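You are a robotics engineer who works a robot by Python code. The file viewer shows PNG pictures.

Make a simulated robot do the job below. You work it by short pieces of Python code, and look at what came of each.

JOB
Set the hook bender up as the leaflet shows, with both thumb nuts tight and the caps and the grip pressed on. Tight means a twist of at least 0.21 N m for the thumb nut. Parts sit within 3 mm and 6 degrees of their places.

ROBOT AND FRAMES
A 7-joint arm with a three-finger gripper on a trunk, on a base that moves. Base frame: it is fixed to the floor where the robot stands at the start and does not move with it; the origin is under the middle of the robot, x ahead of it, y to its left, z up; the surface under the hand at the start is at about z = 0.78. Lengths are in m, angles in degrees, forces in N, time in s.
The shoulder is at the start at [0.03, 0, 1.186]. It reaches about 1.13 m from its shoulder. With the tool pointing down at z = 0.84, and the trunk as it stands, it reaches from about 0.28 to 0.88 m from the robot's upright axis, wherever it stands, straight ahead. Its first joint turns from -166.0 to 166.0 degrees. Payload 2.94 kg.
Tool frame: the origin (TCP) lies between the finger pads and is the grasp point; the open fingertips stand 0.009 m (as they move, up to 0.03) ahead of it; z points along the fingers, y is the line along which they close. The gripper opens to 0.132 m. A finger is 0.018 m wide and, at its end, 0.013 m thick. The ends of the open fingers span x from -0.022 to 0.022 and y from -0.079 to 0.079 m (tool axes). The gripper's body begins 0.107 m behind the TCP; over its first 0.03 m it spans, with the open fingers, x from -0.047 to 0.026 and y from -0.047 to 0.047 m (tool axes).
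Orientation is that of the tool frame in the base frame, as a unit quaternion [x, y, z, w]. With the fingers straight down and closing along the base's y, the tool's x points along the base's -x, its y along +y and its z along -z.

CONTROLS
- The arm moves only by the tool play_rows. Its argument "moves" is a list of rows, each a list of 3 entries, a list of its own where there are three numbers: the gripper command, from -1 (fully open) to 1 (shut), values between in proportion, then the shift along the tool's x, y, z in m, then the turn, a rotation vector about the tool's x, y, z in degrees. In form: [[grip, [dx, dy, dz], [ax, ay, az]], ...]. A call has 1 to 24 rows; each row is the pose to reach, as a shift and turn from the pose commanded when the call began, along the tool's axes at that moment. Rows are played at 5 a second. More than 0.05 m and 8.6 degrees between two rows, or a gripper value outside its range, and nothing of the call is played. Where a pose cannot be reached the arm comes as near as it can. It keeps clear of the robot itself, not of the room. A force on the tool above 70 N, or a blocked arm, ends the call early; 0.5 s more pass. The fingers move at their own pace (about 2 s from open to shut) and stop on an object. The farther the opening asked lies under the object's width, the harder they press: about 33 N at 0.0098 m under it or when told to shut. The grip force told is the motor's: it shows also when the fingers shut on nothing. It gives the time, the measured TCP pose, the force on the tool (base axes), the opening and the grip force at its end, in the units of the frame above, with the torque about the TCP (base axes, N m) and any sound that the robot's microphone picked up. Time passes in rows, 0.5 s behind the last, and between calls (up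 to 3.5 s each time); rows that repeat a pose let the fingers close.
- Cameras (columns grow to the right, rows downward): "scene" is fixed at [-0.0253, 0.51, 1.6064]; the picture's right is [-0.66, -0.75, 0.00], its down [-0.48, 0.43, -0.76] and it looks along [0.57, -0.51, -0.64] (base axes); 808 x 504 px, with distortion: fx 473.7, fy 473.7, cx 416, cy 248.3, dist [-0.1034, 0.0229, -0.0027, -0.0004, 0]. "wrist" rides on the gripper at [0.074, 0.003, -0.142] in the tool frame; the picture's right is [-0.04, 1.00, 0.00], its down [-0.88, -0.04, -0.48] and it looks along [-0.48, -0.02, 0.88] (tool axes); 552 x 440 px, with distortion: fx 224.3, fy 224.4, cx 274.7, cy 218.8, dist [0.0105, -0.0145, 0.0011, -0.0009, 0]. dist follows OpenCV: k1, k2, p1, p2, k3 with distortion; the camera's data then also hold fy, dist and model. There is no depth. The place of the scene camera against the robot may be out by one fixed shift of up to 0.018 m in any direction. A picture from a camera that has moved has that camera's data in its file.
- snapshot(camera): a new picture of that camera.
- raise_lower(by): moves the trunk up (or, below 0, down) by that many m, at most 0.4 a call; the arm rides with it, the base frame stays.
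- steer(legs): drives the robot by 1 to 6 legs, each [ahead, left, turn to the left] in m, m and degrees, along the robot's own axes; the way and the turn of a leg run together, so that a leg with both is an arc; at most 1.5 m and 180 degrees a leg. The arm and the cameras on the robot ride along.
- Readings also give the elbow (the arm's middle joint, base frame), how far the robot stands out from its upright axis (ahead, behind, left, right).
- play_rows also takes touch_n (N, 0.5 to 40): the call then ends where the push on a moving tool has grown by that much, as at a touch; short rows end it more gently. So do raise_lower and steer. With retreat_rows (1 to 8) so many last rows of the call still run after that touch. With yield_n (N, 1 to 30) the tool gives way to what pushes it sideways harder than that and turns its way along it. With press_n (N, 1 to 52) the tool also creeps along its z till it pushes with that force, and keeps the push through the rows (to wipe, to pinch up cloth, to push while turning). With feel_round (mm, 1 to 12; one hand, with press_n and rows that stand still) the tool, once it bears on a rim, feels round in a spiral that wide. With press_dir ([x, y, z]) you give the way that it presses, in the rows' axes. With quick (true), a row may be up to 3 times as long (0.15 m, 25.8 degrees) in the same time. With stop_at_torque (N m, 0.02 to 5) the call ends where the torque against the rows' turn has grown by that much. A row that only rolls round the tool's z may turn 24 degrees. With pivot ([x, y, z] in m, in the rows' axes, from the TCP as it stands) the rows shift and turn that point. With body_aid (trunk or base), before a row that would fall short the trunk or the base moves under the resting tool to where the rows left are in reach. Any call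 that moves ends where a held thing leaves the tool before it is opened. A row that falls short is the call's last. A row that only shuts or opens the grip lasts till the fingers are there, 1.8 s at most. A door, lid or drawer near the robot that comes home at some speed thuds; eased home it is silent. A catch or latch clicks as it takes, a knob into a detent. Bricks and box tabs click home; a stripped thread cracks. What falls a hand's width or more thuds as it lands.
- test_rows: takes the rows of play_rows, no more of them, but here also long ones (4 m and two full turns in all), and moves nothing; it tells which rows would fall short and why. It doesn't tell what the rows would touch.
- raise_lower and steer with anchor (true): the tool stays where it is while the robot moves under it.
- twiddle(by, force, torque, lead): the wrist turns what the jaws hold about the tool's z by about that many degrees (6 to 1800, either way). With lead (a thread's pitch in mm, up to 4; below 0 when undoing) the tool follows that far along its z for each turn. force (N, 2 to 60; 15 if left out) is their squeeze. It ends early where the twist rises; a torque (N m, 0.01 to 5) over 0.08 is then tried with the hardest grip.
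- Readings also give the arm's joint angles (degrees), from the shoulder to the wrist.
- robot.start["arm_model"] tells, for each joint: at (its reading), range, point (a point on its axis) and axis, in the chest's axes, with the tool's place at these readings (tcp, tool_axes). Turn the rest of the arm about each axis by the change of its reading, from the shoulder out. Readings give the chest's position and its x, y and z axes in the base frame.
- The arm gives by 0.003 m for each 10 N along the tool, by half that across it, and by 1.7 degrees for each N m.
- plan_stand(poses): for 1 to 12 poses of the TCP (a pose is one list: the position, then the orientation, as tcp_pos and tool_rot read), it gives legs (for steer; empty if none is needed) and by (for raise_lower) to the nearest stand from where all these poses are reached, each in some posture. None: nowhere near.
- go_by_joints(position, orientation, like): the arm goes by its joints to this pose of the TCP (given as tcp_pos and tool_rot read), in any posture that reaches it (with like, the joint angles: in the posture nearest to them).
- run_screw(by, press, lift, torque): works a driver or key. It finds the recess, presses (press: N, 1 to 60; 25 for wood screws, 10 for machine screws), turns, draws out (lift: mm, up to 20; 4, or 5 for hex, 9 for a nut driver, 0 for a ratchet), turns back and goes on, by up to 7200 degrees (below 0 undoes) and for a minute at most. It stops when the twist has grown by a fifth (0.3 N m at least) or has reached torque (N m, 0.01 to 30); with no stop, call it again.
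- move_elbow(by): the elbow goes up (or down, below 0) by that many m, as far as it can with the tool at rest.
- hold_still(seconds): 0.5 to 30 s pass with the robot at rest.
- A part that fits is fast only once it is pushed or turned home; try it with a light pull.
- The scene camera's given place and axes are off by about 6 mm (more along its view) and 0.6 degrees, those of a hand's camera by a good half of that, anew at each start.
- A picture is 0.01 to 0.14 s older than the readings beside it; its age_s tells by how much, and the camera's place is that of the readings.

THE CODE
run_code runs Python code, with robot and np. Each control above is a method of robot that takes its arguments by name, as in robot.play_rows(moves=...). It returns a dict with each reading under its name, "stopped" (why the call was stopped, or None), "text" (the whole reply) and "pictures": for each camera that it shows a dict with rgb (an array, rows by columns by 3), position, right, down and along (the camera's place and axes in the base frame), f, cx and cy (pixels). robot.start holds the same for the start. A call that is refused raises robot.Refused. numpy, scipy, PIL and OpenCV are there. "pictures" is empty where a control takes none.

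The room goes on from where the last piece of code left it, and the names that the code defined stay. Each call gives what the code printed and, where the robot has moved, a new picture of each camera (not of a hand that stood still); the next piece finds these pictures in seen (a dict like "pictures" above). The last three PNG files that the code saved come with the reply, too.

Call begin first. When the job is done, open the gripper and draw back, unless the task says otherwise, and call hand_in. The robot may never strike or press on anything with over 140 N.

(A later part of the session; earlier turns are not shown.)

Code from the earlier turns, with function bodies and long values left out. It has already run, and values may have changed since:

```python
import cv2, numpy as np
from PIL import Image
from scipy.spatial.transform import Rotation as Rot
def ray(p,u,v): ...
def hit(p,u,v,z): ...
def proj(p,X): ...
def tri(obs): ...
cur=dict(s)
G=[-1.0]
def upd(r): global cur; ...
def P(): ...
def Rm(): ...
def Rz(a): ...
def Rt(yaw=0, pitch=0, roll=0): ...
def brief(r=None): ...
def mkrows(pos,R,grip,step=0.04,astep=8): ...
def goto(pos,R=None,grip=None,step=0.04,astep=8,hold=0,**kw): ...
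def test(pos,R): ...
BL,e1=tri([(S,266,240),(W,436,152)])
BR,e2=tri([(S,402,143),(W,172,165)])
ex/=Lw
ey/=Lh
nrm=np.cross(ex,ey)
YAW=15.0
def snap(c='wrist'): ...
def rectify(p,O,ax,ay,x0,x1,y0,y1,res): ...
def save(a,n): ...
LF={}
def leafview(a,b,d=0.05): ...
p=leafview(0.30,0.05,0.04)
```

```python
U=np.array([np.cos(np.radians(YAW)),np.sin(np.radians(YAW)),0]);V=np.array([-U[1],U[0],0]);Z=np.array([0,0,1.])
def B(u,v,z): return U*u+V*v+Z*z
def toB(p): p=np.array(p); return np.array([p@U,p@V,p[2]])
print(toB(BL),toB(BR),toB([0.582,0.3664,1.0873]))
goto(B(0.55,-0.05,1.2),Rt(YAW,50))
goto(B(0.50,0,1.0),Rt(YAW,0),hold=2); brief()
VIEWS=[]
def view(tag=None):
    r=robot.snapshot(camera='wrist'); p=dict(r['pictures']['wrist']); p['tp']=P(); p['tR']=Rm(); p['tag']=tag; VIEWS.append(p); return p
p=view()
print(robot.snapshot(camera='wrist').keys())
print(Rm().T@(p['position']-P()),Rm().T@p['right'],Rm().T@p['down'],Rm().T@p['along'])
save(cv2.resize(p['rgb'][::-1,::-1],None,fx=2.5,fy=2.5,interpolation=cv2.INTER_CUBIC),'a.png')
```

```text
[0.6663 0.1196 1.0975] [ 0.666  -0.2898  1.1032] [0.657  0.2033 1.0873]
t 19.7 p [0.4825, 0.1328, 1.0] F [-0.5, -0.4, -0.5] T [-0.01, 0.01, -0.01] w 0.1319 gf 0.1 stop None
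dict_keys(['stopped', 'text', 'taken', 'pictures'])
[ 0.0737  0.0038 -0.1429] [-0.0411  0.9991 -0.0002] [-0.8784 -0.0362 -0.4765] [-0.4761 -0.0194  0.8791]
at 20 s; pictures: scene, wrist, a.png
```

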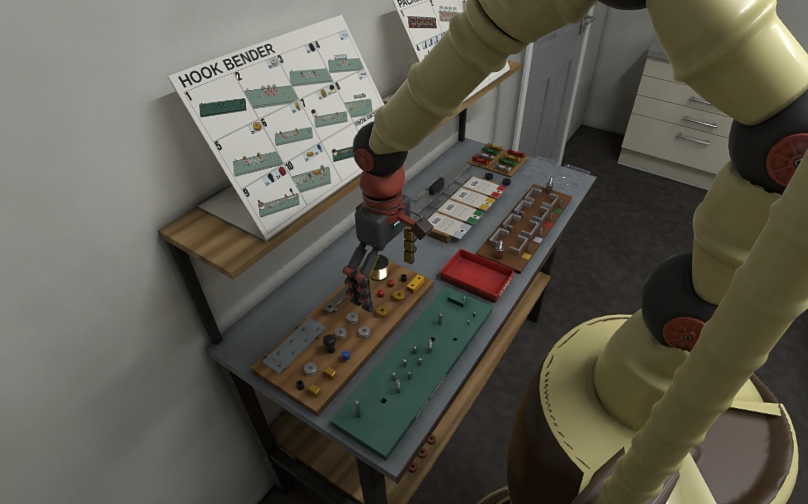

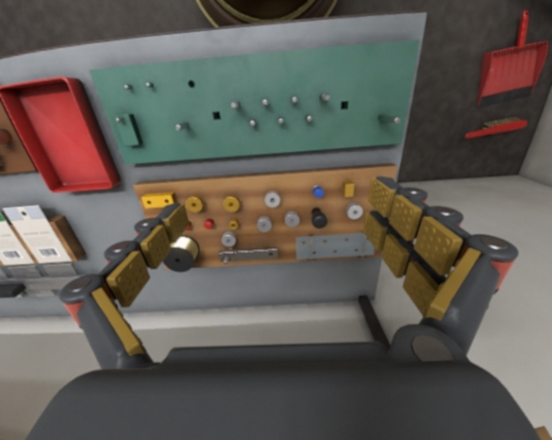

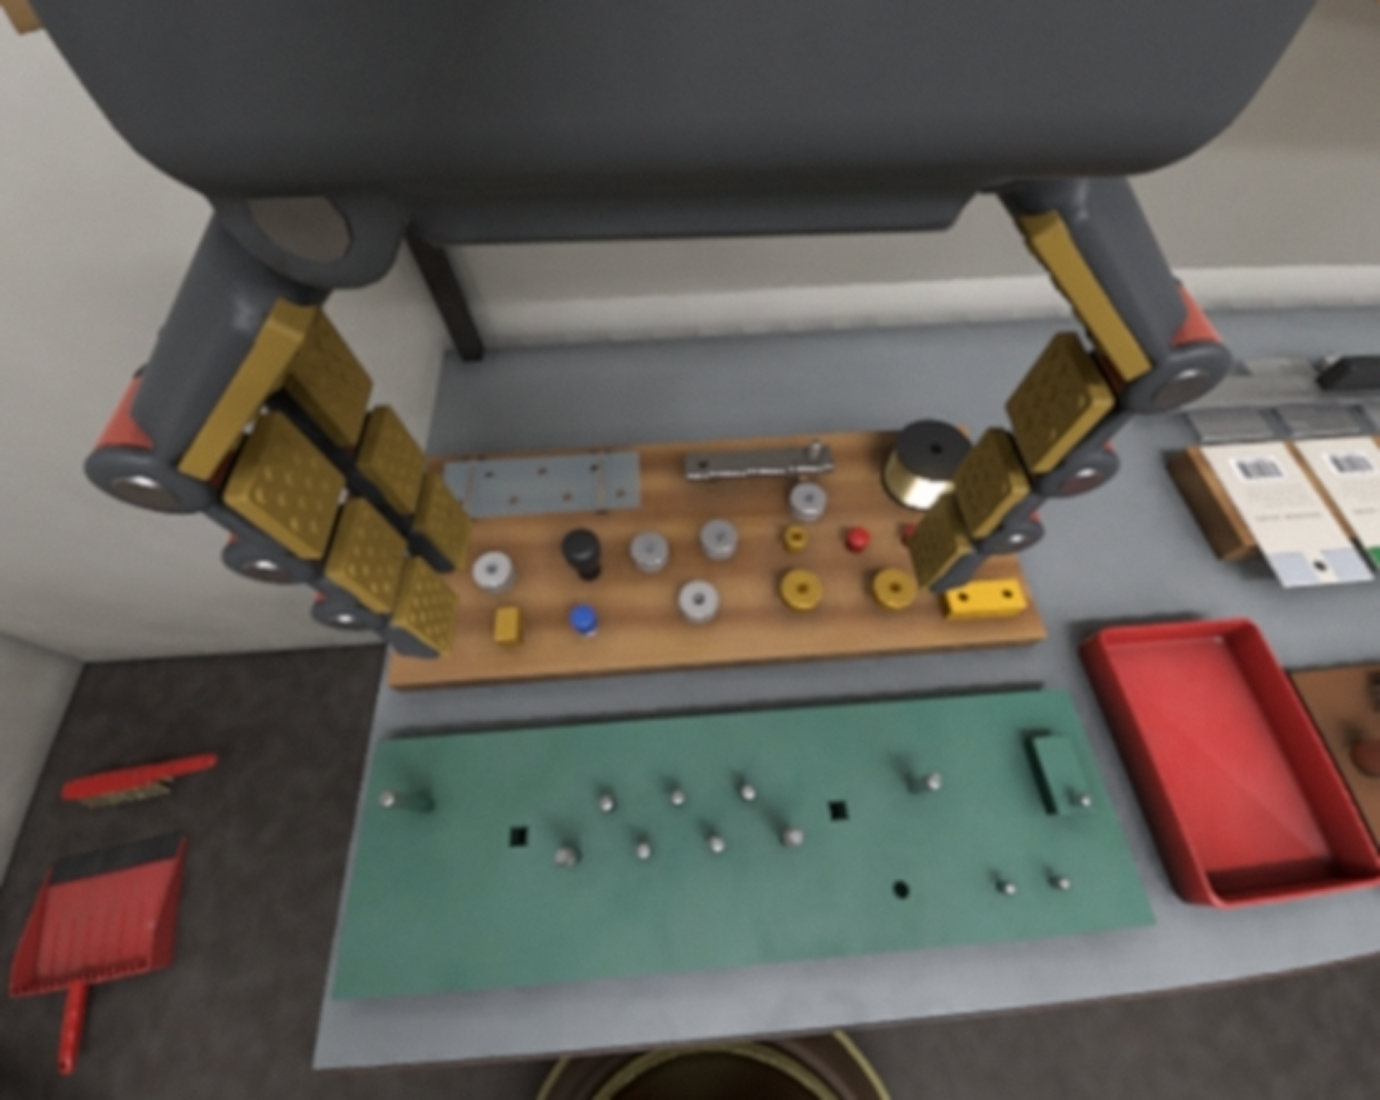

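```python
print(robot.snapshot(camera='wrist')['text'])
def rel(p): return p['tR'].T@(p['position']-p['tp'])
for (u,v,z,yw) in [(0.50,0.12,0.89,0),(0.50,0.0,0.89,0),(0.50,-0.14,0.89,0),(0.44,-0.14,0.89,0),(0.44,0.0,0.89,0),(0.44,0.12,0.89,0)]:
    goto(B(u,v,z),Rt(YAW+yw,0),hold=3)
    p=view(); c1=P()
    upd(robot.hold_still(seconds=0.5)); p2=view(); VIEWS.pop(-2)
    print(toB(c1),toB(P()),rel(p),rel(p2),Rot.from_matrix(Rt(YAW+yw).T@Rm()).as_rotvec(degrees=True),p['tR'].T@p['along'],p['tR'].T@p['right'])
print(cur['text'])
def big(p,f=2.5): return cv2.resize(p['rgb'],None,fx=f,fy=f,interpolation=cv2.INTER_CUBIC)
save(big(VIEWS[1]),'a.png');save(big(VIEWS[3]),'b.png')
```

```text
taken
[0.5003 0.1189 0.8906] [0.5002 0.1187 0.8909] [ 0.074   0.0036 -0.1431] [ 0.0742  0.0034 -0.143 ] [-0.015   0.1136  0.1816] [-0.4775 -0.023   0.8783] [-0.0434  0.999   0.0025]
[0.4987 0.0017 0.8888] [0.4991 0.0013 0.8893] [ 0.0742  0.0014 -0.1431] [ 0.0743  0.0014 -0.143 ] [ 0.1585 -0.3259 -0.2877] [-0.4742 -0.02    0.8803] [-0.0448  0.9991 -0.0014]
[ 0.4999 -0.1409  0.8915] [ 0.4999 -0.1408  0.8915] [ 0.0736  0.0023 -0.1419] [ 0.0736  0.0023 -0.1419] [ 0.1286 -0.0987 -0.0605] [-0.4772 -0.021   0.8785] [-0.0452  0.999  -0.0008]
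[ 0.4385 -0.1412  0.8916] [ 0.4385 -0.1411  0.8916] [ 0.0735  0.0048 -0.1417] [ 0.0735  0.0047 -0.1418] [-0.2423  0.0837  0.0532] [-0.4739 -0.0204  0.8804] [-0.0433  0.999  -0.0002]
[0.4412 0.0016 0.8906] [0.4403 0.     0.8893] [ 0.0744  0.0024 -0.142 ] [ 0.073   0.0038 -0.1431] [ 0.2423 -0.0837  0.0532] [-0.4736 -0.0186  0.8805] [-0.0418  0.999  -0.0013]
[0.4413 0.1234 0.8904] [0.4412 0.1233 0.8904] [ 0.0731  0.0019 -0.1433] [ 0.073   0.0019 -0.1433] [0.0837 0.2421 0.1816] [-0.4755 -0.0198  0.8795] [-0.0452  0.999  -0.0019]
clock: 32.0
tcp_pos: [0.3943, 0.2333, 0.8904]
tool_rot: [-0.129, 0.992, -0.001, -0.002]
wrist_force: [0.0, -0.4, 0.1]
mean force: [0.44, 0.11, -0.26]
wrist_torque: [-0.05, -0.01, 0.03]
gripper_width: 0.1319
grasp_force: 0.1
joint angles: [-32.4, 2.7, 52.3, 100.2, 0.4, 24.8, 17.2]
elbow: [0.2168, 0.1189, 1.5194]
trunk travel left (down, up): [-0.264, 0.276]
robot x, y, heading: [0.0002, 0.0033, -0.1]
stands out: [0.461, 0.27, 0.323, 0.27]
chest position: [0.0036, 0.0039, 1.1992]
chest axes: [[1.0, 0.0, -0.0033], [0.0, 1.0, -0.0027], [0.0033, 0.0027, 1.0]]
at 32 s; pictures: scene, wrist, a.png, b.png
```

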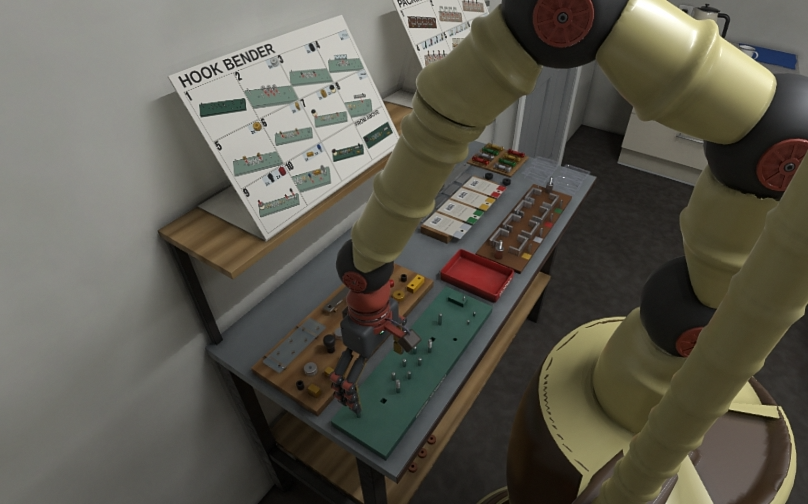

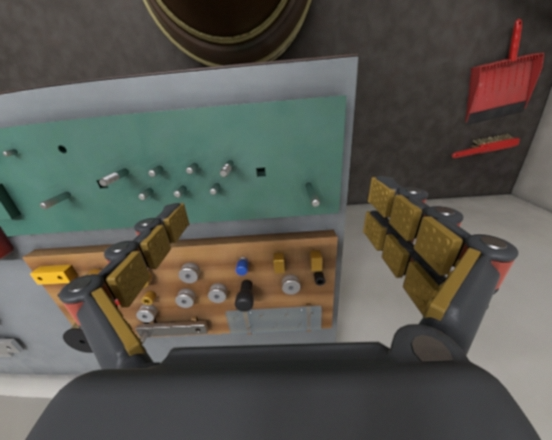

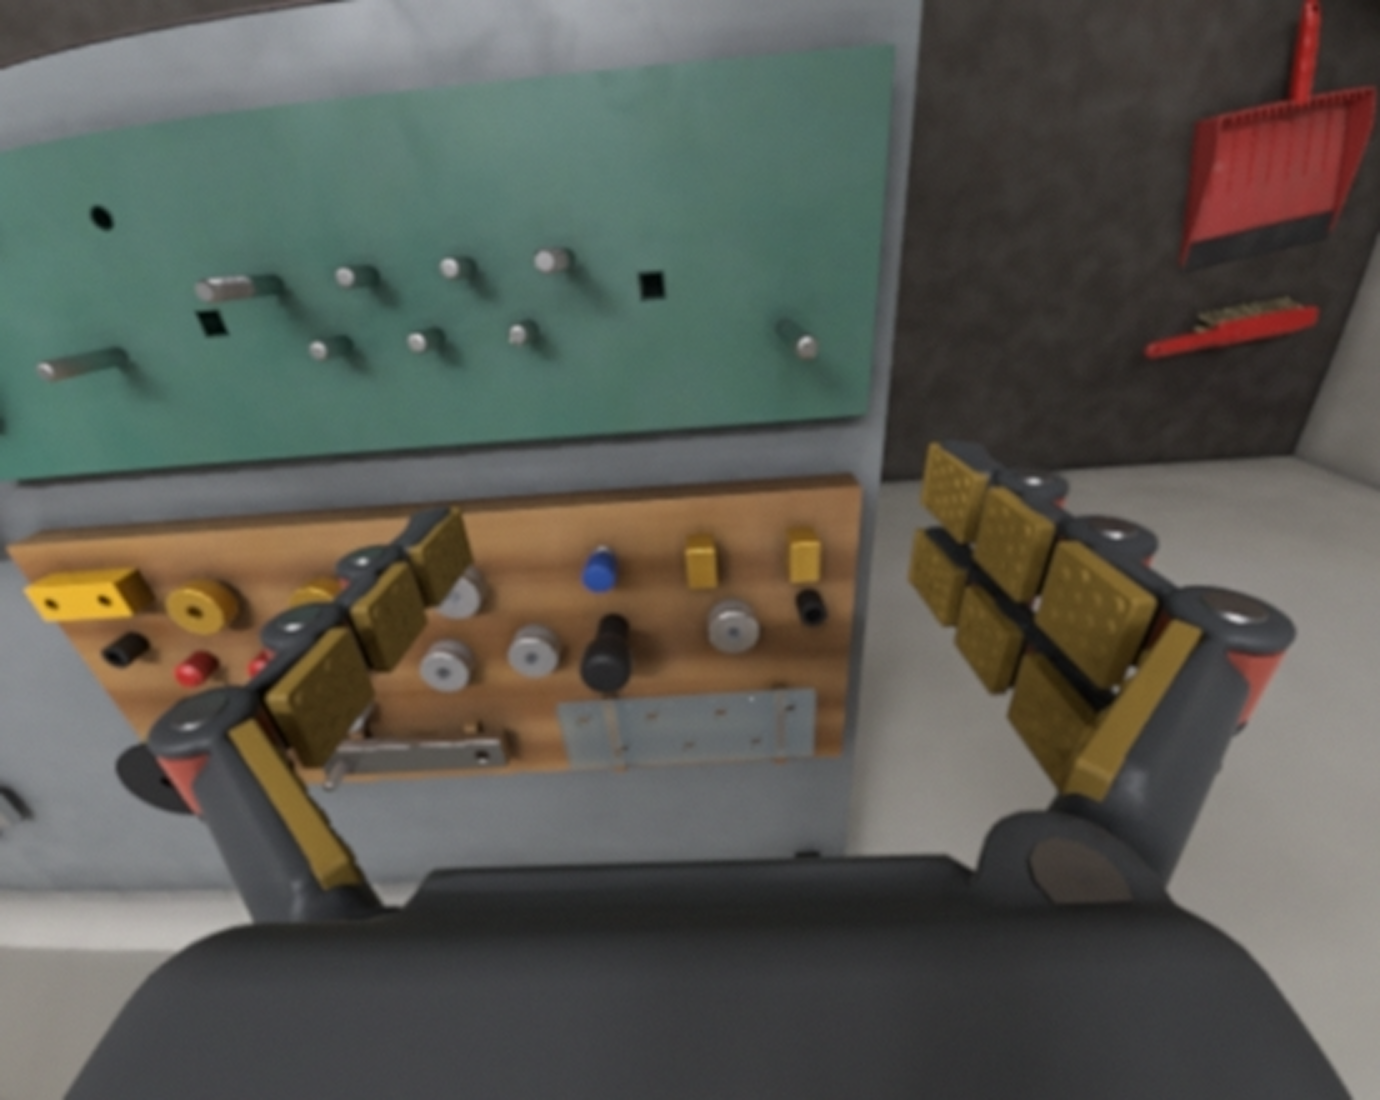

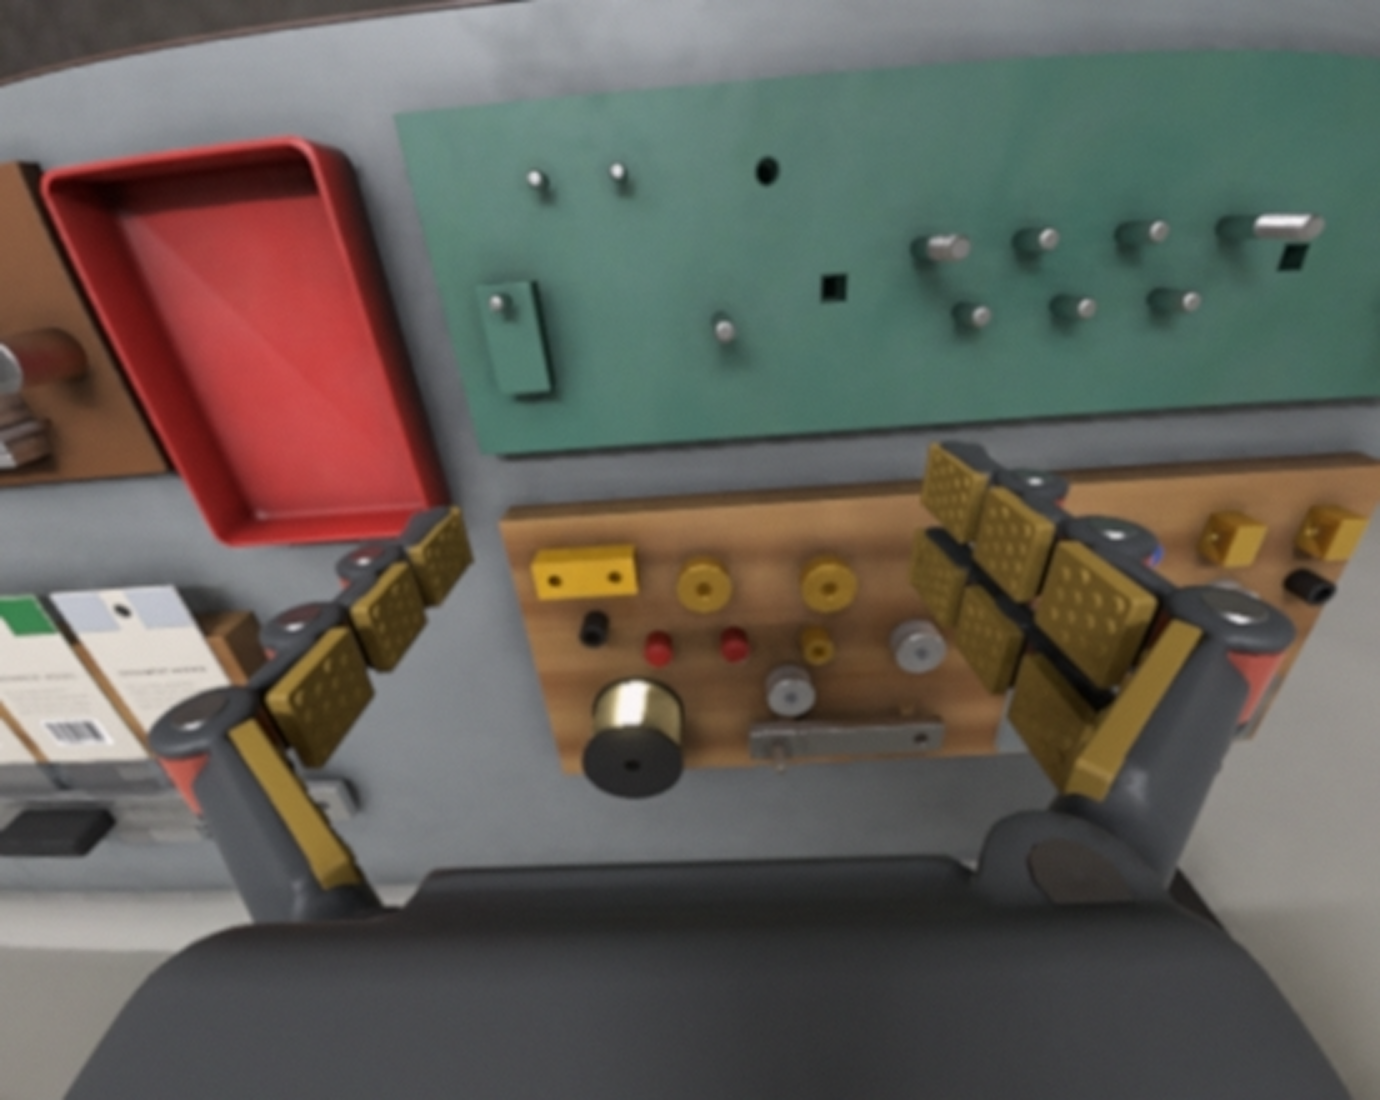

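```python
for (u,v,z,yw,pt) in [(0.46,0.08,0.89,45,0),(0.44,0.08,0.89,90,0),(0.42,0.03,0.89,135,0),(0.44,-0.06,0.90,90,0),(0.47,-0.03,0.92,30,20),(0.47,0.0,0.88,0,-20),(0.46,-0.08,0.89,-45,0),(0.44,-0.10,0.89,-90,0),(0.42,-0.03,0.89,-135,0),(0.44,0.04,0.89,-90,0),(0.47,0.0,0.95,-30,0)]:
    r=goto(B(u,v,z),Rt(YAW+yw,pt),hold=3)
    if r['stopped']: break
    upd(robot.hold_still(seconds=0.5)); p=view()
    print(toB(P()),rel(p),Rot.from_matrix(Rt(YAW+yw,pt).T@Rm()).as_rotvec(degrees=True),cur['joint angles'])
save(np.vstack([np.hstack([VIEWS[i+j]['rgb'] for j in range(3)]) for i in (7,10,13)]),'a.png')
```

```text
[0.4608 0.0762 0.8886] [ 0.0738  0.0032 -0.1434] [-0.0419 -0.1565 -0.2572] [-26.0, 3.6, 52.0, 99.3, 0.0, 24.8, -34.0]
[0.4403 0.0799 0.8888] [ 0.0729  0.0026 -0.1424] [0.     0.     0.0463] [-27.0, 1.6, 52.6, 102.1, 0.3, 23.4, -78.2]
[0.4196 0.029  0.891 ] [ 0.073   0.0031 -0.142 ] [-0.1699 -0.1916  0.1285] [-20.3, -1.4, 53.4, 106.1, 0.4, 21.8, -129.9]
[ 0.4408 -0.0586  0.8991] [ 0.0737  0.0043 -0.1448] [ 0.4334 -0.1881 -0.1143] [-7.8, -0.1, 51.7, 104.3, 0.4, 23.5, -97.5]
[ 0.4703 -0.0297  0.9208] [ 0.074   0.0033 -0.1424] [-0.0158  0.1725 -0.0043] [-4.3, -13.1, 63.4, 104.0, 51.5, 16.4, -89.5]
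[0.4693 0.0022 0.8793] [ 0.0739  0.0019 -0.1442] [-0.0499 -0.1532 -0.0521] [-15.8, 26.4, 31.0, 97.2, 0.5, 45.0, 0.4]
[ 0.4603 -0.0825  0.89  ] [ 0.074   0.0032 -0.1442] [ 0.081  -0.1403  0.0178] [-5.2, 13.4, 36.8, 109.6, -0.2, 20.0, 35.4]
[ 0.4385 -0.0997  0.891 ] [ 0.0742  0.0044 -0.1423] [ 0.3213  0.0423 -0.1143] [-2.3, 11.7, 37.8, 111.5, -0.1, 19.1, 77.2]
[ 0.4212 -0.0303  0.8885] [ 0.0729  0.003  -0.1439] [0.0419 0.1566 0.2544] [-11.4, 9.0, 39.0, 115.3, 1.0, 16.4, 130.6]
[0.4388 0.04   0.8908] [ 0.0736  0.0048 -0.143 ] [-0.0697 -0.0909 -0.2749] [-21.5, 10.6, 38.2, 112.6, 0.2, 18.2, 96.1]
[0.4703 0.0002 0.9497] [ 0.0743  0.0037 -0.1431] [-0.1973  0.2572  0.2877] [-15.9, 7.6, 33.7, 111.0, 0.5, 27.5, 30.7]
at 60 s; pictures: scene, wrist, a.png
```

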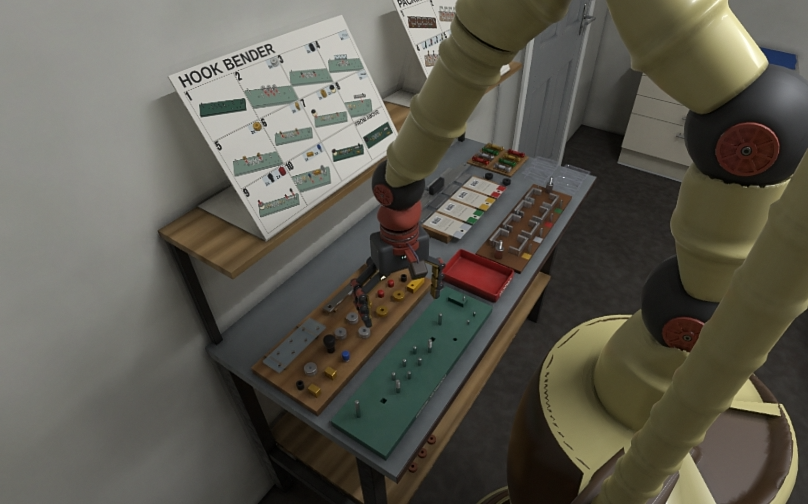

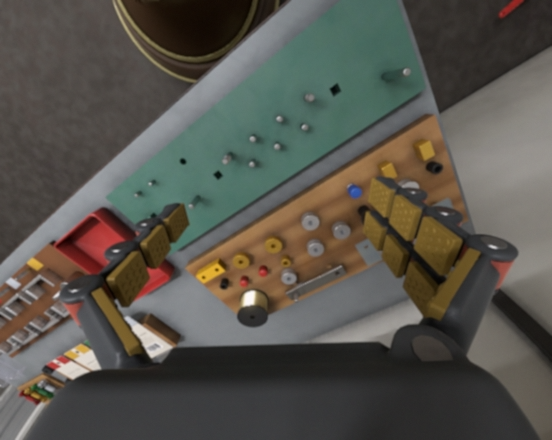

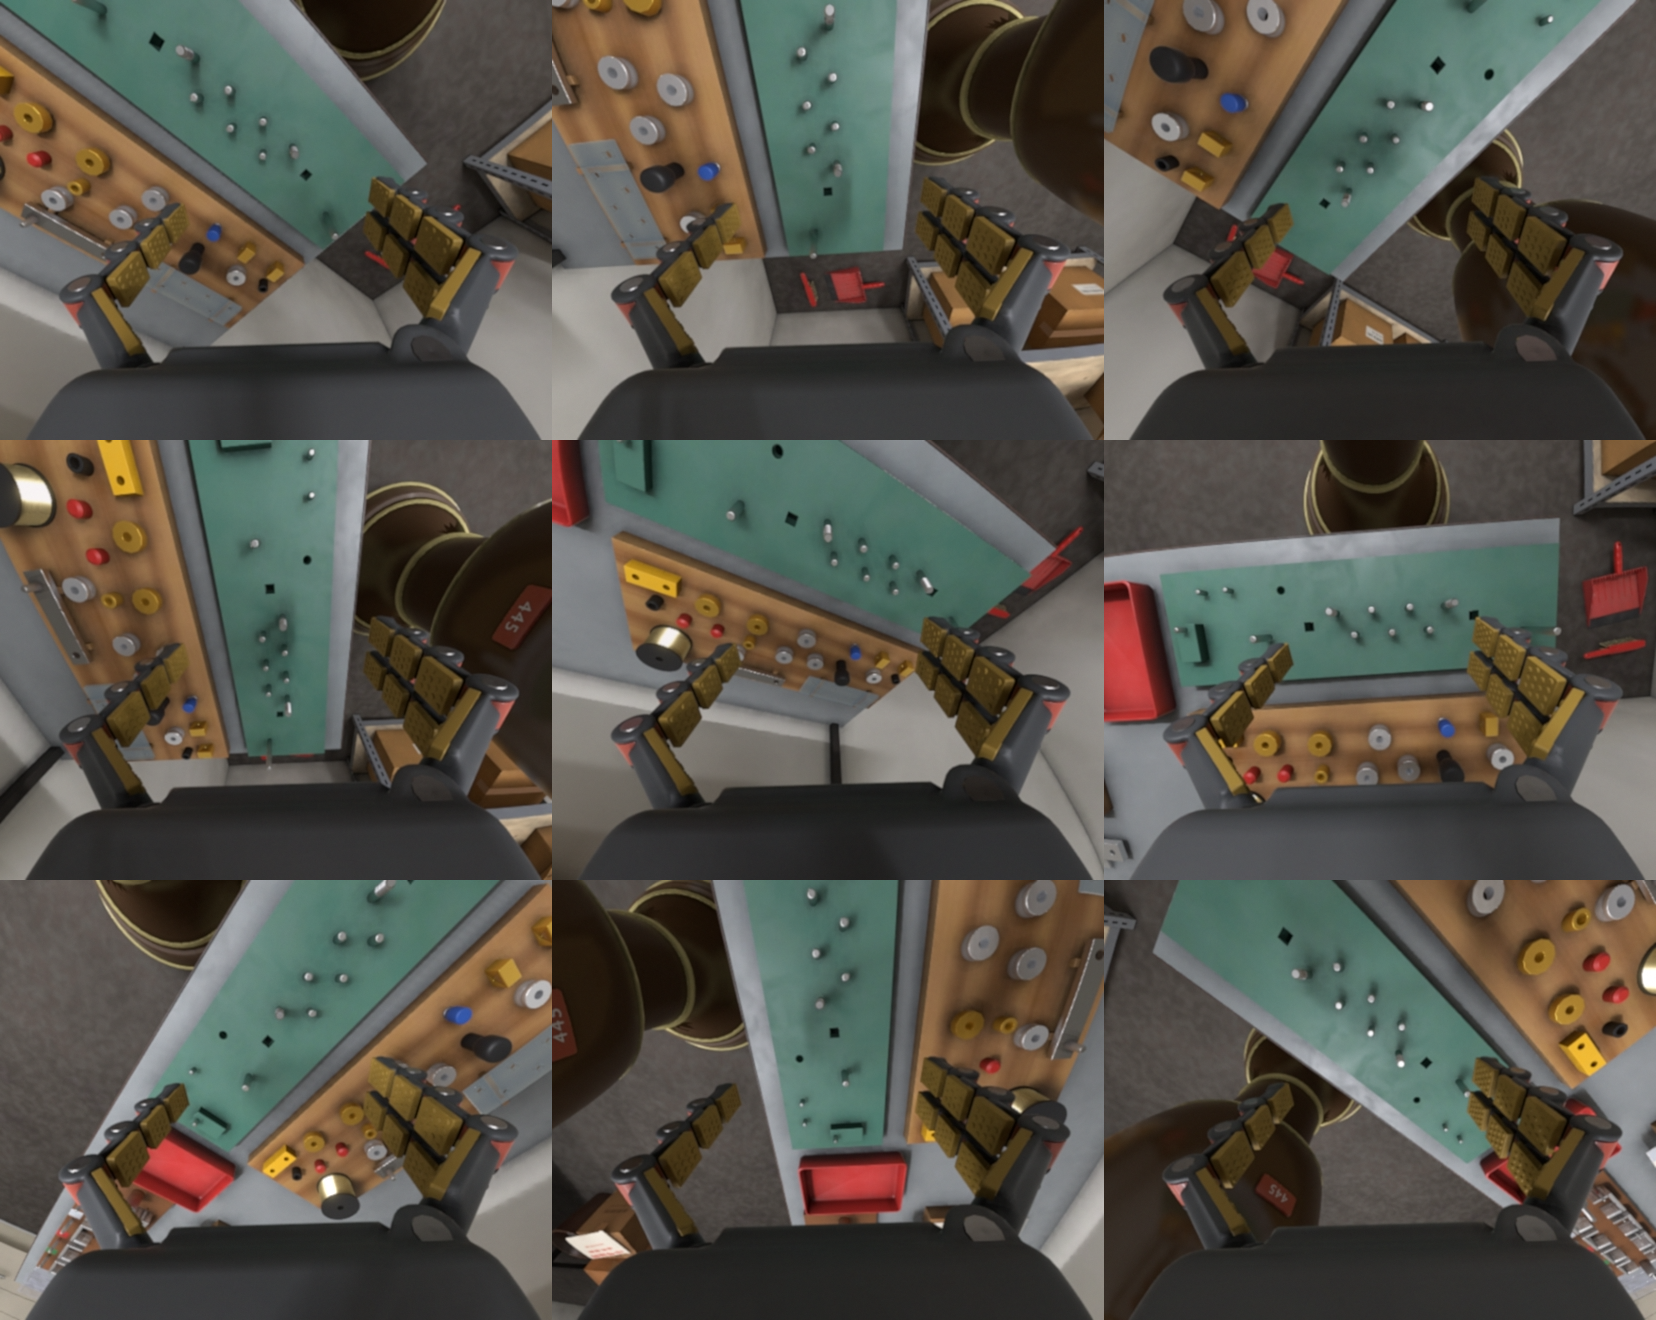

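```python
def px(x,y): return ((x+.5)/2.5-.5,(y+.5)/2.5-.5)
def pxr(x,y): a,b=px(x,y); return (551-a,439-b)
v0=dict(spoolpin=(387,799),sqL=(519,836),studL=(566,857),r1=(606,803),r2=(643,851),r3=(677,798),r4=(717,845),r5=(748,792),studR=(793,837),sqR=(838,811),hole=(901,889),pivot=(934,781),d1=(1010,888),d2=(1064,883),stop=(1086,800),
 RA=(492,569),RB=(649,549),RC=(719,537),RD=(699,599),RE=(808,498),NA=(801,588),NB=(895,587),bush=(796,536),capA=(858,538),blue=(583,618),grip=(580,545),GA=(507,624),Y1=(963,597),Y2=(1008,594),spool=(936,449),levh=(702,465),levp=(817,447))
v1=dict(spoolpin=(807,347),sqL=(651,285),studL=(545,261),r1=(517,334),r2=(450,267),r3=(416,342),r4=(344,276),r5=(318,350),studR=(205,290),sqR=(212,323),hole=(101,217),pivot=(46,371),
 RA=(733,632),RB=(532,657),RC=(443,671),NB=(194,611),capB=(190,672),blue=(599,576),grip=(604,668),GA=(702,566),GB=(805,560),SA=(814,613),SB=(116,655),Y1=(105,600),Y2=(51,604),levh=(483,757),levp=(329,783))
v3=dict(sqL=(1293,257),studL=(1314,226),r1=(1191,301),r2=(1159,231),r3=(1087,308),r4=(1049,239),r5=(981,316),studR=(960,247),sqR=(834,288),hole=(766,170),pivot=(724,330),d1=(618,171),d2=(535,178),stop=(497,302),
 RC=(922,652),RE=(791,697),NA=(829,588),NB=(704,588),bush=(818,652),capA=(735,648),capB=(658,652),GA=(1245,545),GB=(1347,539),SA=(1320,592),SB=(593,635),Y1=(614,577),Y2=(555,581),spool=(632,765),levh=(921,738),levp=(782,768))
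PT={}
for k in dict(**v0,**{a:0 for a in list(v1)+list(v3) if a not in v0}):
    ob=[]
    if k in v0: ob.append((VIEWS[0],*pxr(*v0[k])))
    if k in v1: ob.append((VIEWS[1],*px(*v1[k])))
    if k in v3: ob.append((VIEWS[3],*px(*v3[k])))
    X,e=tri(ob);PT[k]=X;print(k,toB(X),np.abs(e).max())
```

```text
spoolpin [0.4581 0.1608 0.8348] 0.9
sqL [0.44   0.1066 0.7811] 0.4
studL [0.4284 0.0726 0.819 ] 1.0
r1 [0.4539 0.054  0.8001] 0.5
r2 [0.4294 0.0335 0.8   ] 0.5
r3 [0.4549 0.014  0.8007] 0.6
r4 [ 0.4306 -0.0067  0.8006] 0.5
r5 [ 0.4563 -0.026   0.8002] 0.5
studR [ 0.432  -0.0461  0.8191] 1.2
sqR [ 0.4455 -0.0793  0.7814] 0.5
hole [ 0.4042 -0.1078  0.7809] 0.6
pivot [ 0.4558 -0.1261  0.8144] 0.8
d1 [ 0.4029 -0.1626  0.7909] 0.3
d2 [ 0.4036 -0.193   0.7901] 0.3
stop [ 0.4432 -0.211   0.8042] 0.4
RA [0.604  0.1372 0.7992] 0.0
RB [0.6159 0.0298 0.7982] 0.2
RC [ 0.6251 -0.0209  0.7955] 0.5
Traceback (most recent call last):
  File "code11", line 16, in <module>
    X,e=tri(ob);PT[k]=X;print(k,toB(X),np.abs(e).max())
        ~~~^^^^
  File "code2", line 21, in tri
    X=np.linalg.solve(A,b)
numpy.linalg.LinAlgError: Singular matrix
at 60 s; pictures: none, as the robot has not moved
```

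```python
for k in list(dict.fromkeys(list(v0)+list(v1)+list(v3))):
    ob=[]
    if k in v0: ob.append((VIEWS[0],*pxr(*v0[k])))
    if k in v1: ob.append((VIEWS[1],*px(*v1[k])))
    if k in v3: ob.append((VIEWS[3],*px(*v3[k])))
    if len(ob)==1: X=hit(ob[0][0],ob[0][1],ob[0][2],0.798);e=0
    else: X,e=tri(ob)
    PT[k]=X;print(k,toB(X),np.abs(e).max())
for nm,(a,b) in dict(c1=((335,997),(891,45)),c2=((380,739),(867,414))).items():
    print(nm,toB(tri([(VIEWS[0],*pxr(*a)),(VIEWS[1],*px(*b))])[0]))
for nm,(a,b) in dict(c3=((1155,923),(396,114)),c4=((1067,688),(483,454)),t=((1046,634),(501,519))).items():
    print(nm,toB(tri([(VIEWS[0],*pxr(*a)),(VIEWS[3],*px(*b))])[0]))
```

```text
spoolpin [0.4581 0.1608 0.8348] 0.9
sqL [0.44   0.1066 0.7811] 0.4
studL [0.4284 0.0726 0.819 ] 1.0
r1 [0.4539 0.054  0.8001] 0.5
r2 [0.4294 0.0335 0.8   ] 0.5
r3 [0.4549 0.014  0.8007] 0.6
r4 [ 0.4306 -0.0067  0.8006] 0.5
r5 [ 0.4563 -0.026   0.8002] 0.5
studR [ 0.432  -0.0461  0.8191] 1.2
sqR [ 0.4455 -0.0793  0.7814] 0.5
hole [ 0.4042 -0.1078  0.7809] 0.6
pivot [ 0.4558 -0.1261  0.8144] 0.8
d1 [ 0.4029 -0.1626  0.7909] 0.3
d2 [ 0.4036 -0.193   0.7901] 0.3
stop [ 0.4432 -0.211   0.8042] 0.4
RA [0.604  0.1372 0.7992] 0.0
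RB [0.6159 0.0298 0.7982] 0.2
RC [ 0.6251 -0.0209  0.7955] 0.5
RD [ 0.5761 -0.0035  0.798 ] 0
RE [ 0.6577 -0.0893  0.7915] 0.1
NA [ 0.5834 -0.0737  0.7931] 0.0
NB [ 0.5789 -0.1368  0.7974] 0.6
bush [ 0.6254 -0.0761  0.7916] 0.2
capA [ 0.623  -0.1212  0.789 ] 0.1
blue [0.5644 0.0726 0.8029] 0.3
grip [0.6073 0.073  0.8209] 0.6
GA [0.5641 0.1226 0.7981] 0.2
Y1 [ 0.5705 -0.181   0.7967] 0.5
Y2 [ 0.5709 -0.2104  0.7978] 0.4
spool [ 0.6777 -0.1802  0.8188] 0.1
levh [ 0.6883 -0.0121  0.7975] 1.3
levp [ 0.6884 -0.0964  0.8143] 0.6
capB [ 0.6214 -0.1633  0.7932] 0.4
GB [0.5627 0.1723 0.7986] 0.2
SA [0.5966 0.1795 0.7943] 0.5
SB [ 0.6066 -0.1966  0.7953] 0.3
c1 [0.368  0.1958 0.7798]
c2 [0.4986 0.2011 0.7774]
c3 [ 0.3811 -0.242   0.7806]
c4 [ 0.5109 -0.2398  0.7782]
t [ 0.5482 -0.2405  0.7742]
at 60 s; pictures: none, as the robot has not moved
```

```python
from scipy.optimize import least_squares
from scipy import ndimage as ndi
MASK=np.zeros((440,552),np.uint8)
for poly in ([(160,200),(190,200),(192,230),(150,290),(135,305),(155,360),(95,375),(55,290),(100,245)],[(368,174),(430,185),(470,210),(520,240),(520,290),(470,370),(420,320),(360,235)],[(0,440),(60,365),(165,345),(385,340),(400,320),(480,360),(552,440)]):
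    cv2.fillPoly(MASK,[np.array(poly)],1)
MASK=cv2.dilate(MASK,np.ones((11,11),np.uint8))
def patch(p,X,half,res=0.00025):
    n=int(round(half/res));g=np.arange(-n,n+1)*res
    Q=X+(-g[None,:,None])*V+(-g[:,None,None])*U   # up = +U, right = -V
    uv=proj(p,Q.reshape(-1,3)).reshape(2*n+1,2*n+1,2).astype(np.float32)
    return cv2.remap(p['rgb'].astype(np.float32),uv[...,0],uv[...,1],cv2.INTER_CUBIC),n
def findblob(p,X,kind,r,srch=0.005,res=0.00025):
    im,n=patch(p,X,r*1.7+srch+0.001,res)
    g=np.arange(-int(r*1.7/res),int(r*1.7/res)+1)*res;xx,yy=np.meshgrid(g,g)
    d=np.maximum(abs(xx),abs(yy)) if kind=='sq' else np.hypot(xx,yy)
    T=ndi.gaussian_filter((d<r).astype(np.float32),0.001/res)
    if kind=='pin': f=im[...,0]-0.5*im[...,1]
    else: f=-im.mean(-1)
    c=cv2.matchTemplate(f.astype(np.float32),T,cv2.TM_CCOEFF_NORMED)
    j,i=np.unravel_index(c.argmax(),c.shape);m=(c.shape[0]-1)/2
    if not(0<i<c.shape[1]-1 and 0<j<c.shape[0]-1): return None,0
    di=0.5*(c[j,i-1]-c[j,i+1])/(c[j,i-1]-2*c[j,i]+c[j,i+1]);dj=0.5*(c[j-1,i]-c[j+1,i])/(c[j-1,i]-2*c[j,i]+c[j+1,i])
    return X-(i+di-m)*res*V-(j+dj-m)*res*U,c[j,i]
FE=dict(sqL=('sq',0.0053),sqR=('sq',0.0053),hole=('dark',0.0045),spoolpin=('pin',.0035),studL=('pin',.004),studR=('pin',.004),pivot=('pin',.0035),d1=('pin',.0027),d2=('pin',.0027),stop=('pin',.0027),Y1=('dark',.0033),Y2=('dark',.0033),**{'r%d'%i:('pin',.0035) for i in range(1,6)})
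def vis(p,X,mask=MASK):
    if (X-p['position'])@p['along']<0.03: return False
    d=X-p['position'];z=d@p['along']
    if np.hypot(d@p['right'],d@p['down'])/z>1.25: return False
    u,v=proj(p,X)[0]
    return 10<u<542 and 10<v<430 and not mask[int(v),int(u)]
def detect(views,cams,srch=0.005):
    OB=[]
    for i,p in enumerate(cams):
        for k,(kind,r) in FE.items():
            if not vis(p,PT[k]): continue
            X,c=findblob(p,PT[k],kind,r,srch)
            if X is not None and c>0.7: OB.append((i,k,proj(p,X)[0],c))
    return OB
def corr(p,m,dv=None):
    q=dict(p);C=np.array([p['right'],p['down'],p['along']]).T
    q['position']=p['position']+C@m[:3]
    C2=C@Rot.from_rotvec(m[3:6]).as_matrix()
    if dv is not None:
        q['position']=q['position']+dv[:3];C2=Rot.from_rotvec(dv[3:]).as_matrix()@C2
    q['right'],q['down'],q['along']=C2.T;return q
OB=detect(VIEWS,VIEWS);print(len(OB))
keys=list(FE)
def solve(OB,perview=False,sp=0.0007,sr=0.002):
    nv=len(VIEWS)
    def f(x):
        m=x[:6];X=x[6:6+3*len(keys)].reshape(-1,3);dv=x[6+3*len(keys):].reshape(-1,6) if perview else [None]*nv
        cams=[corr(p,m,dv[i]) for i,p in enumerate(VIEWS)]
        pr=[proj(c,X) for c in cams]
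        e=np.array([pr[i][keys.index(k)]-uv for i,k,uv,c in OB]).ravel()/0.25
        if perview: e=np.r_[e,(dv[:,:3]/sp).ravel(),(dv[:,3:]/sr).ravel()]
        return e
    x0=np.r_[np.zeros(6),np.array([PT[k] for k in keys]).ravel(),np.zeros(6*nv if perview else 0)]
    r=least_squares(f,x0,loss='soft_l1',x_scale=0.001)
    e=r.fun[:2*len(OB)].reshape(-1,2)*0.25
    return r.x,e
x,e=solve(OB);print(x[:3],np.degrees(x[3:6]),np.sqrt((e**2).mean()),np.median(abs(e)))
for i in range(len(VIEWS)):
    ee=e[[o[0]==i for o in OB]];print(i,len(ee),ee.mean(0),ee.std(0))
```

```text
231
[-0.0009 -0.0004  0.0026] [-0.0849  0.016   0.2016] 0.7340528722015262 0.40732917013947656
0 15 [-1.2104  0.0494] [0.2568 0.2884]
1 14 [-0.5652  0.1433] [0.3417 0.2413]
2 15 [0.6329 0.326 ] [0.3193 0.2056]
3 14 [ 0.2801 -0.0133] [0.3105 0.2391]
4 11 [-0.9853  0.7077] [0.3987 0.2673]
5 13 [1.0635 0.0099] [0.8517 0.77  ]
6 10 [ 0.2068 -0.6555] [0.1651 0.2147]
7 10 [0.3118 1.0738] [0.2019 0.4429]
8 9 [ 0.3343 -1.1836] [0.2036 0.8037]
9 11 [ 0.0908 -1.1024] [0.2837 0.3007]
10 13 [-0.401   0.5523] [0.2974 0.601 ]
11 12 [-0.7116 -0.08  ] [0.4979 1.6371]
12 14 [ 0.347  -0.3789] [0.4326 0.2084]
13 13 [-0.1014 -0.667 ] [0.3573 0.3286]
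14 11 [-1.024   0.5785] [0.2465 0.3188]
15 14 [ 0.0805 -0.2156] [0.4623 0.2344]
16 17 [-0.2062  0.3267] [0.1885 0.2599]
17 15 [0.3246 0.1921] [0.1683 0.2561]
at 60 s; pictures: none, as the robot has not moved
```

```python
x,e=solve(OB,True);nk=len(keys)
m=x[:6];dv=x[6+3*nk:].reshape(-1,6)
for k,X in zip(keys,x[6:6+3*nk].reshape(-1,3)): PT[k]=X
CAMS=[corr(p,m,dv[i]) for i,p in enumerate(VIEWS)]
OB=detect(VIEWS,CAMS,0.0015);print(len(OB))
x,e=solve(OB,True)
keep=np.abs(e).max(1)<0.6;OB=[o for o,kk in zip(OB,keep) if kk];print(len(OB))
x,e=solve(OB,True)
m=x[:6];dv=x[6+3*nk:].reshape(-1,6)
print(m[:3],np.degrees(m[3:6]),np.sqrt((e**2).mean()),np.median(abs(e)))
for k,X in zip(keys,x[6:6+3*nk].reshape(-1,3)): PT[k]=X;print(k,toB(X))
CAMS=[corr(p,m,dv[i]) for i,p in enumerate(VIEWS)]
def Cm(p): return np.array([p['right'],p['down'],p['along']]).T
relp=np.mean([rel(p) for p in VIEWS],0);relR=Rot.from_matrix([p['tR'].T@Cm(p) for p in VIEWS]).mean().as_matrix()
print(relp,relR)
CP=relp+relR@m[:3];CR=relR@Rot.from_rotvec(m[3:6]).as_matrix()
def toolfromcam(c,CP_=None,CR_=None):
    CP_=CP if CP_ is None else CP_;CR_=CR if CR_ is None else CR_
    R=Cm(c)@CR_.T;return c['position']-R@CP_,R
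E=[]
for p,c in zip(VIEWS,CAMS):
    t,R=toolfromcam(c);t2,R2=toolfromcam(p,relp,relR)
    E.append(np.r_[(p['tp']-t)*1e3,(t2-t)*1e3,Rot.from_matrix(p['tR']@R.T).as_rotvec(degrees=True),Rot.from_matrix(R2@R.T).as_rotvec(degrees=True)])
print(np.round(E,2));print(np.std(E,0))
```

```text
229
223
[-0.0004  0.0004  0.002 ] [ 0.037  -0.1023  0.1182] 0.12628046785231298 0.07353789745455686
sqL [0.4417 0.1055 0.7805]
sqR [ 0.4466 -0.0802  0.7804]
hole [ 0.4054 -0.1083  0.7804]
spoolpin [0.4602 0.1599 0.8315]
studL [0.43   0.072  0.8151]
studR [ 0.4332 -0.0475  0.8169]
pivot [ 0.4565 -0.1271  0.8132]
d1 [ 0.4034 -0.1634  0.7919]
d2 [ 0.4042 -0.1935  0.7916]
stop [ 0.4437 -0.2116  0.8052]
Y1 [ 0.571  -0.182   0.7963]
Y2 [ 0.5718 -0.212   0.7963]
r1 [0.4551 0.0527 0.7996]
r2 [0.4307 0.0321 0.7995]
r3 [0.4562 0.0128 0.7997]
r4 [ 0.4318 -0.0079  0.7996]
r5 [ 0.4572 -0.0272  0.7996]
[ 0.0736  0.0033 -0.143 ] [[-0.0437 -0.8787 -0.4753]
 [ 0.999  -0.0382 -0.0211]
 [ 0.0004 -0.4758  0.8796]]
[[-0.35  0.02 -0.34 -0.5   0.85 -0.38  0.    0.08 -0.01  0.05  0.03  0.14]
 [-0.02  0.45 -0.17 -0.13  0.38 -0.04  0.04  0.14 -0.05 -0.01 -0.04 -0.04]
 [ 0.25  0.78  0.19 -0.04 -1.04  0.1  -0.02 -0.04 -0.07  0.03  0.02 -0.03]
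 [-0.49  0.72 -0.08  0.09 -0.16 -1.02 -0.09  0.12  0.1  -0.01  0.01  0.02]
 [-0.38 -0.84  1.38 -0.92  0.67 -0.02  0.   -0.04 -0.01  0.02  0.07  0.  ]
 [-0.03 -1.41 -0.02  0.46 -0.99  0.06  0.04 -0.02  0.03 -0.07 -0.04  0.02]
 [-0.37  0.92  0.58  0.57  0.05  0.84 -0.18 -0.11  0.03 -0.02 -0.07 -0.06]
 [-0.37 -0.4   0.1  -0.2  -0.91  0.37  0.05 -0.    0.21 -0.01  0.01 -0.02]
 [-0.18 -0.16 -0.12  0.19  1.03 -0.6  -0.06 -0.04  0.02  0.05  0.   -0.01]
 [-0.36 -0.39  0.89 -0.7   0.33 -0.09 -0.06  0.1  -0.01  0.08  0.03  0.05]
 [ 0.72 -0.06 -0.68 -0.19 -0.82  0.82  0.12  0.02  0.09 -0.07  0.    0.04]
 [ 0.41  0.5  -0.    0.21  0.35 -0.78  0.1   0.06 -0.05  0.    0.04  0.02]
 [ 0.05  1.39 -0.35  0.79 -0.27  0.84  0.09  0.06  0.01 -0.03 -0.03 -0.04]
 [ 0.71 -0.56  0.29  0.24 -0.29  1.35 -0.07 -0.05 -0.05  0.01 -0.01 -0.06]
 [-0.57 -0.35  0.84  0.68  0.6   0.05  0.01  0.02 -0.14  0.04 -0.05 -0.05]
 [ 0.16  0.21 -1.55 -0.25 -0.26 -0.76 -0.05  0.02 -0.08 -0.01 -0.01  0.05]
 [-1.43 -0.31 -0.71  0.12  0.27 -0.84 -0.09  0.06  0.03  0.02  0.   -0.02]
 [-0.46 -0.7   0.1  -0.64 -0.33  0.33  0.04  0.15  0.01 -0.06  0.01  0.05]]
[0.4947 0.685  0.6463 0.467  0.6211 0.6498 0.0751 0.0701 0.0767 0.0405 0.0346 0.0494]
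at 60 s; pictures: none, as the robot has not moved
```

```python
YAW=16.5
U=np.array([np.cos(np.radians(YAW)),np.sin(np.radians(YAW)),0]);V=np.array([-U[1],U[0],0])
for k in keys: print(k,toB(PT[k]))
MM=m.copy()
SH=[]
for (u,v,z,pt) in [(0.54,0.0,0.98,45),(0.56,0.0,1.10,55),(0.58,0.0,1.2,45)]:
    goto(B(u,v,z),Rt(YAW,pt),hold=3);SH.append(corr(view('shelf'),MM));VIEWS.pop()
save(np.vstack([big(p,1.5)[:560] for p in SH]),'a.png')
```

```text
sqL [0.4444 0.0939 0.7805]
sqR [ 0.4444 -0.0919  0.7804]
hole [ 0.4024 -0.1189  0.7804]
spoolpin [0.4642 0.1478 0.8315]
studL [0.4318 0.0607 0.8151]
studR [ 0.4318 -0.0588  0.8169]
pivot [ 0.453  -0.139   0.8132]
d1 [ 0.399  -0.1739  0.7919]
d2 [ 0.399  -0.204   0.7916]
stop [ 0.438  -0.2231  0.8052]
Y1 [ 0.5661 -0.1969  0.7963]
Y2 [ 0.566  -0.2269  0.7963]
r1 [0.4564 0.0408 0.7996]
r2 [0.4314 0.0208 0.7995]
r3 [0.4564 0.0008 0.7997]
r4 [ 0.4314 -0.0192  0.7996]
r5 [ 0.4564 -0.0391  0.7996]
at 65 s; pictures: scene, wrist, a.png
```

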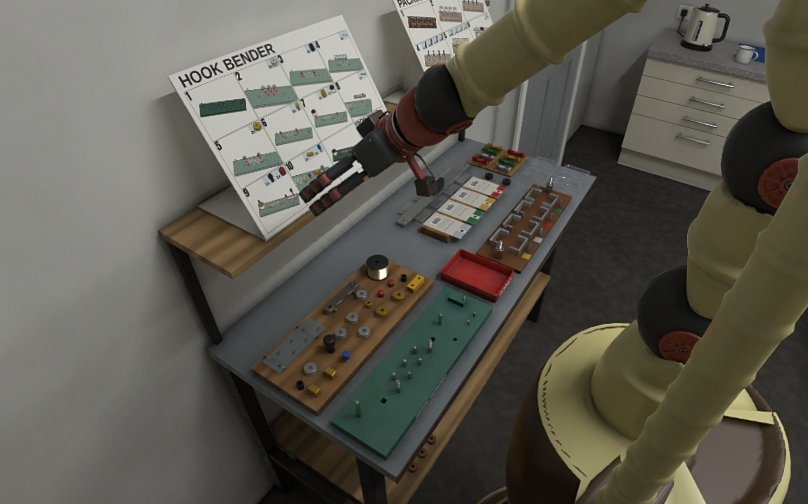

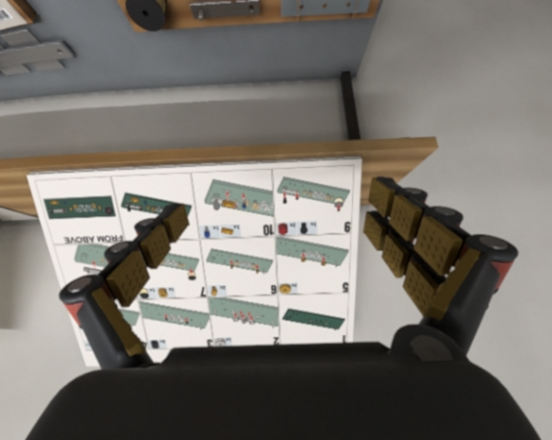

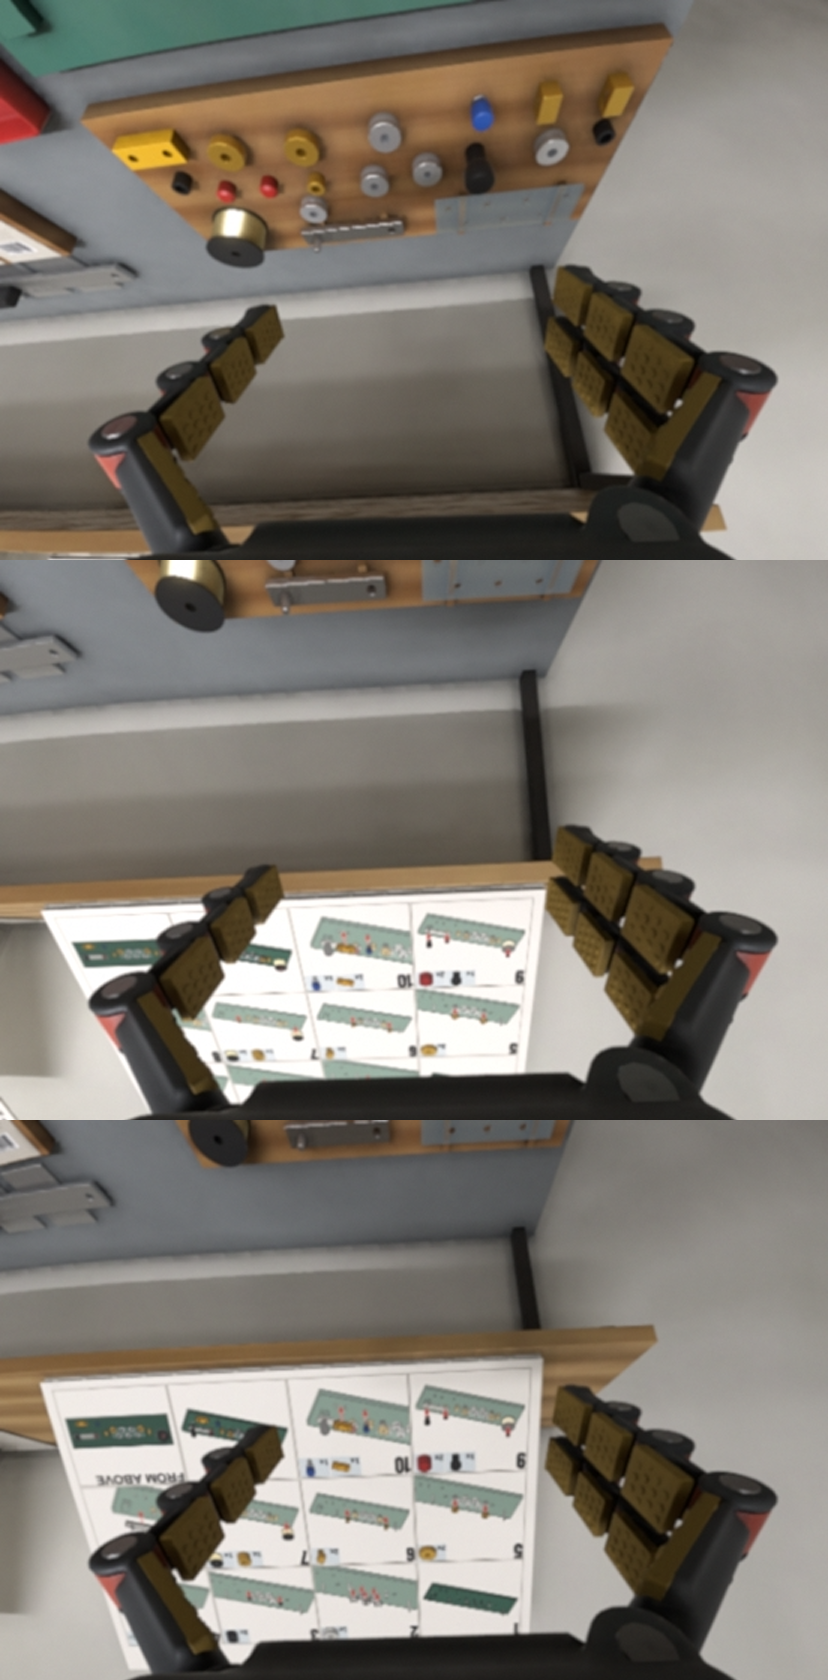

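```python
f=lambda x,y:((x+.5)/1.5-.5,(y+.5)/1.5-.5)
X,e=tri([(SH[0],*f(720,505)),(SH[1],*f(661,297)),(SH[2],*f(653,206))]);print(toB(X),e)
X,e=tri([(SH[0],*f(725,529)),(SH[2],*f(656,219))]);print(toB(X),e)
X,e=tri([(SH[1],*f(43,350)),(SH[2],*f(41,264))]);print(toB(X),e)
goto(B(0.5,0.05,1.1),Rt(YAW,30))
goto(B(0.395,0.03,0.86),Rt(YAW,0),hold=3)
def grip(g):
    G[0]=g
    return upd(robot.play_rows(moves=[[float(g),[0,0,0],[0,0,0]]]*2))
FV={}
for g in (-0.5,0,0.3,0.5,0.7,0.85,1.0):
    grip(g);upd(robot.hold_still(seconds=0.6));FV[g]=(snap(),snap('scene'),cur['gripper_width']);print(g,cur['gripper_width'],cur['grasp_force'],toB(P()))
save(np.vstack([np.hstack([cv2.resize(FV[g][0]['rgb'][100:360,140:420],None,fx=2,fy=2,interpolation=cv2.INTER_CUBIC) for g in gs]) for gs in((0,0.3,0.5),(0.7,0.85,1.0))]),'a.png')
```

```text
[0.6659 0.1917 1.0747] [array([ 0.3, -0.2]), array([-0.3,  0.3]), array([-0.1, -0.1])]
[0.6626 0.1881 1.089 ] [array([0.7, 0.1]), array([-0.6,  0.1])]
[ 0.6785 -0.3222  1.095 ] [array([ 0.6, -0. ]), array([-0.6, -0. ])]
-0.5 0.0989 0.2 [0.395  0.0294 0.8589]
0 0.0661 0.1 [0.3953 0.0294 0.8584]
0.3 0.046 0.0 [0.3956 0.0296 0.8589]
0.5 0.033 0.0 [0.3954 0.0292 0.8588]
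0.7 0.02 0.0 [0.3966 0.0295 0.8595]
0.85 0.0099 0.0 [0.3964 0.0292 0.8599]
1.0 0.0 27.3 [0.3966 0.0293 0.8594]
at 81 s; pictures: scene, wrist, a.png
```

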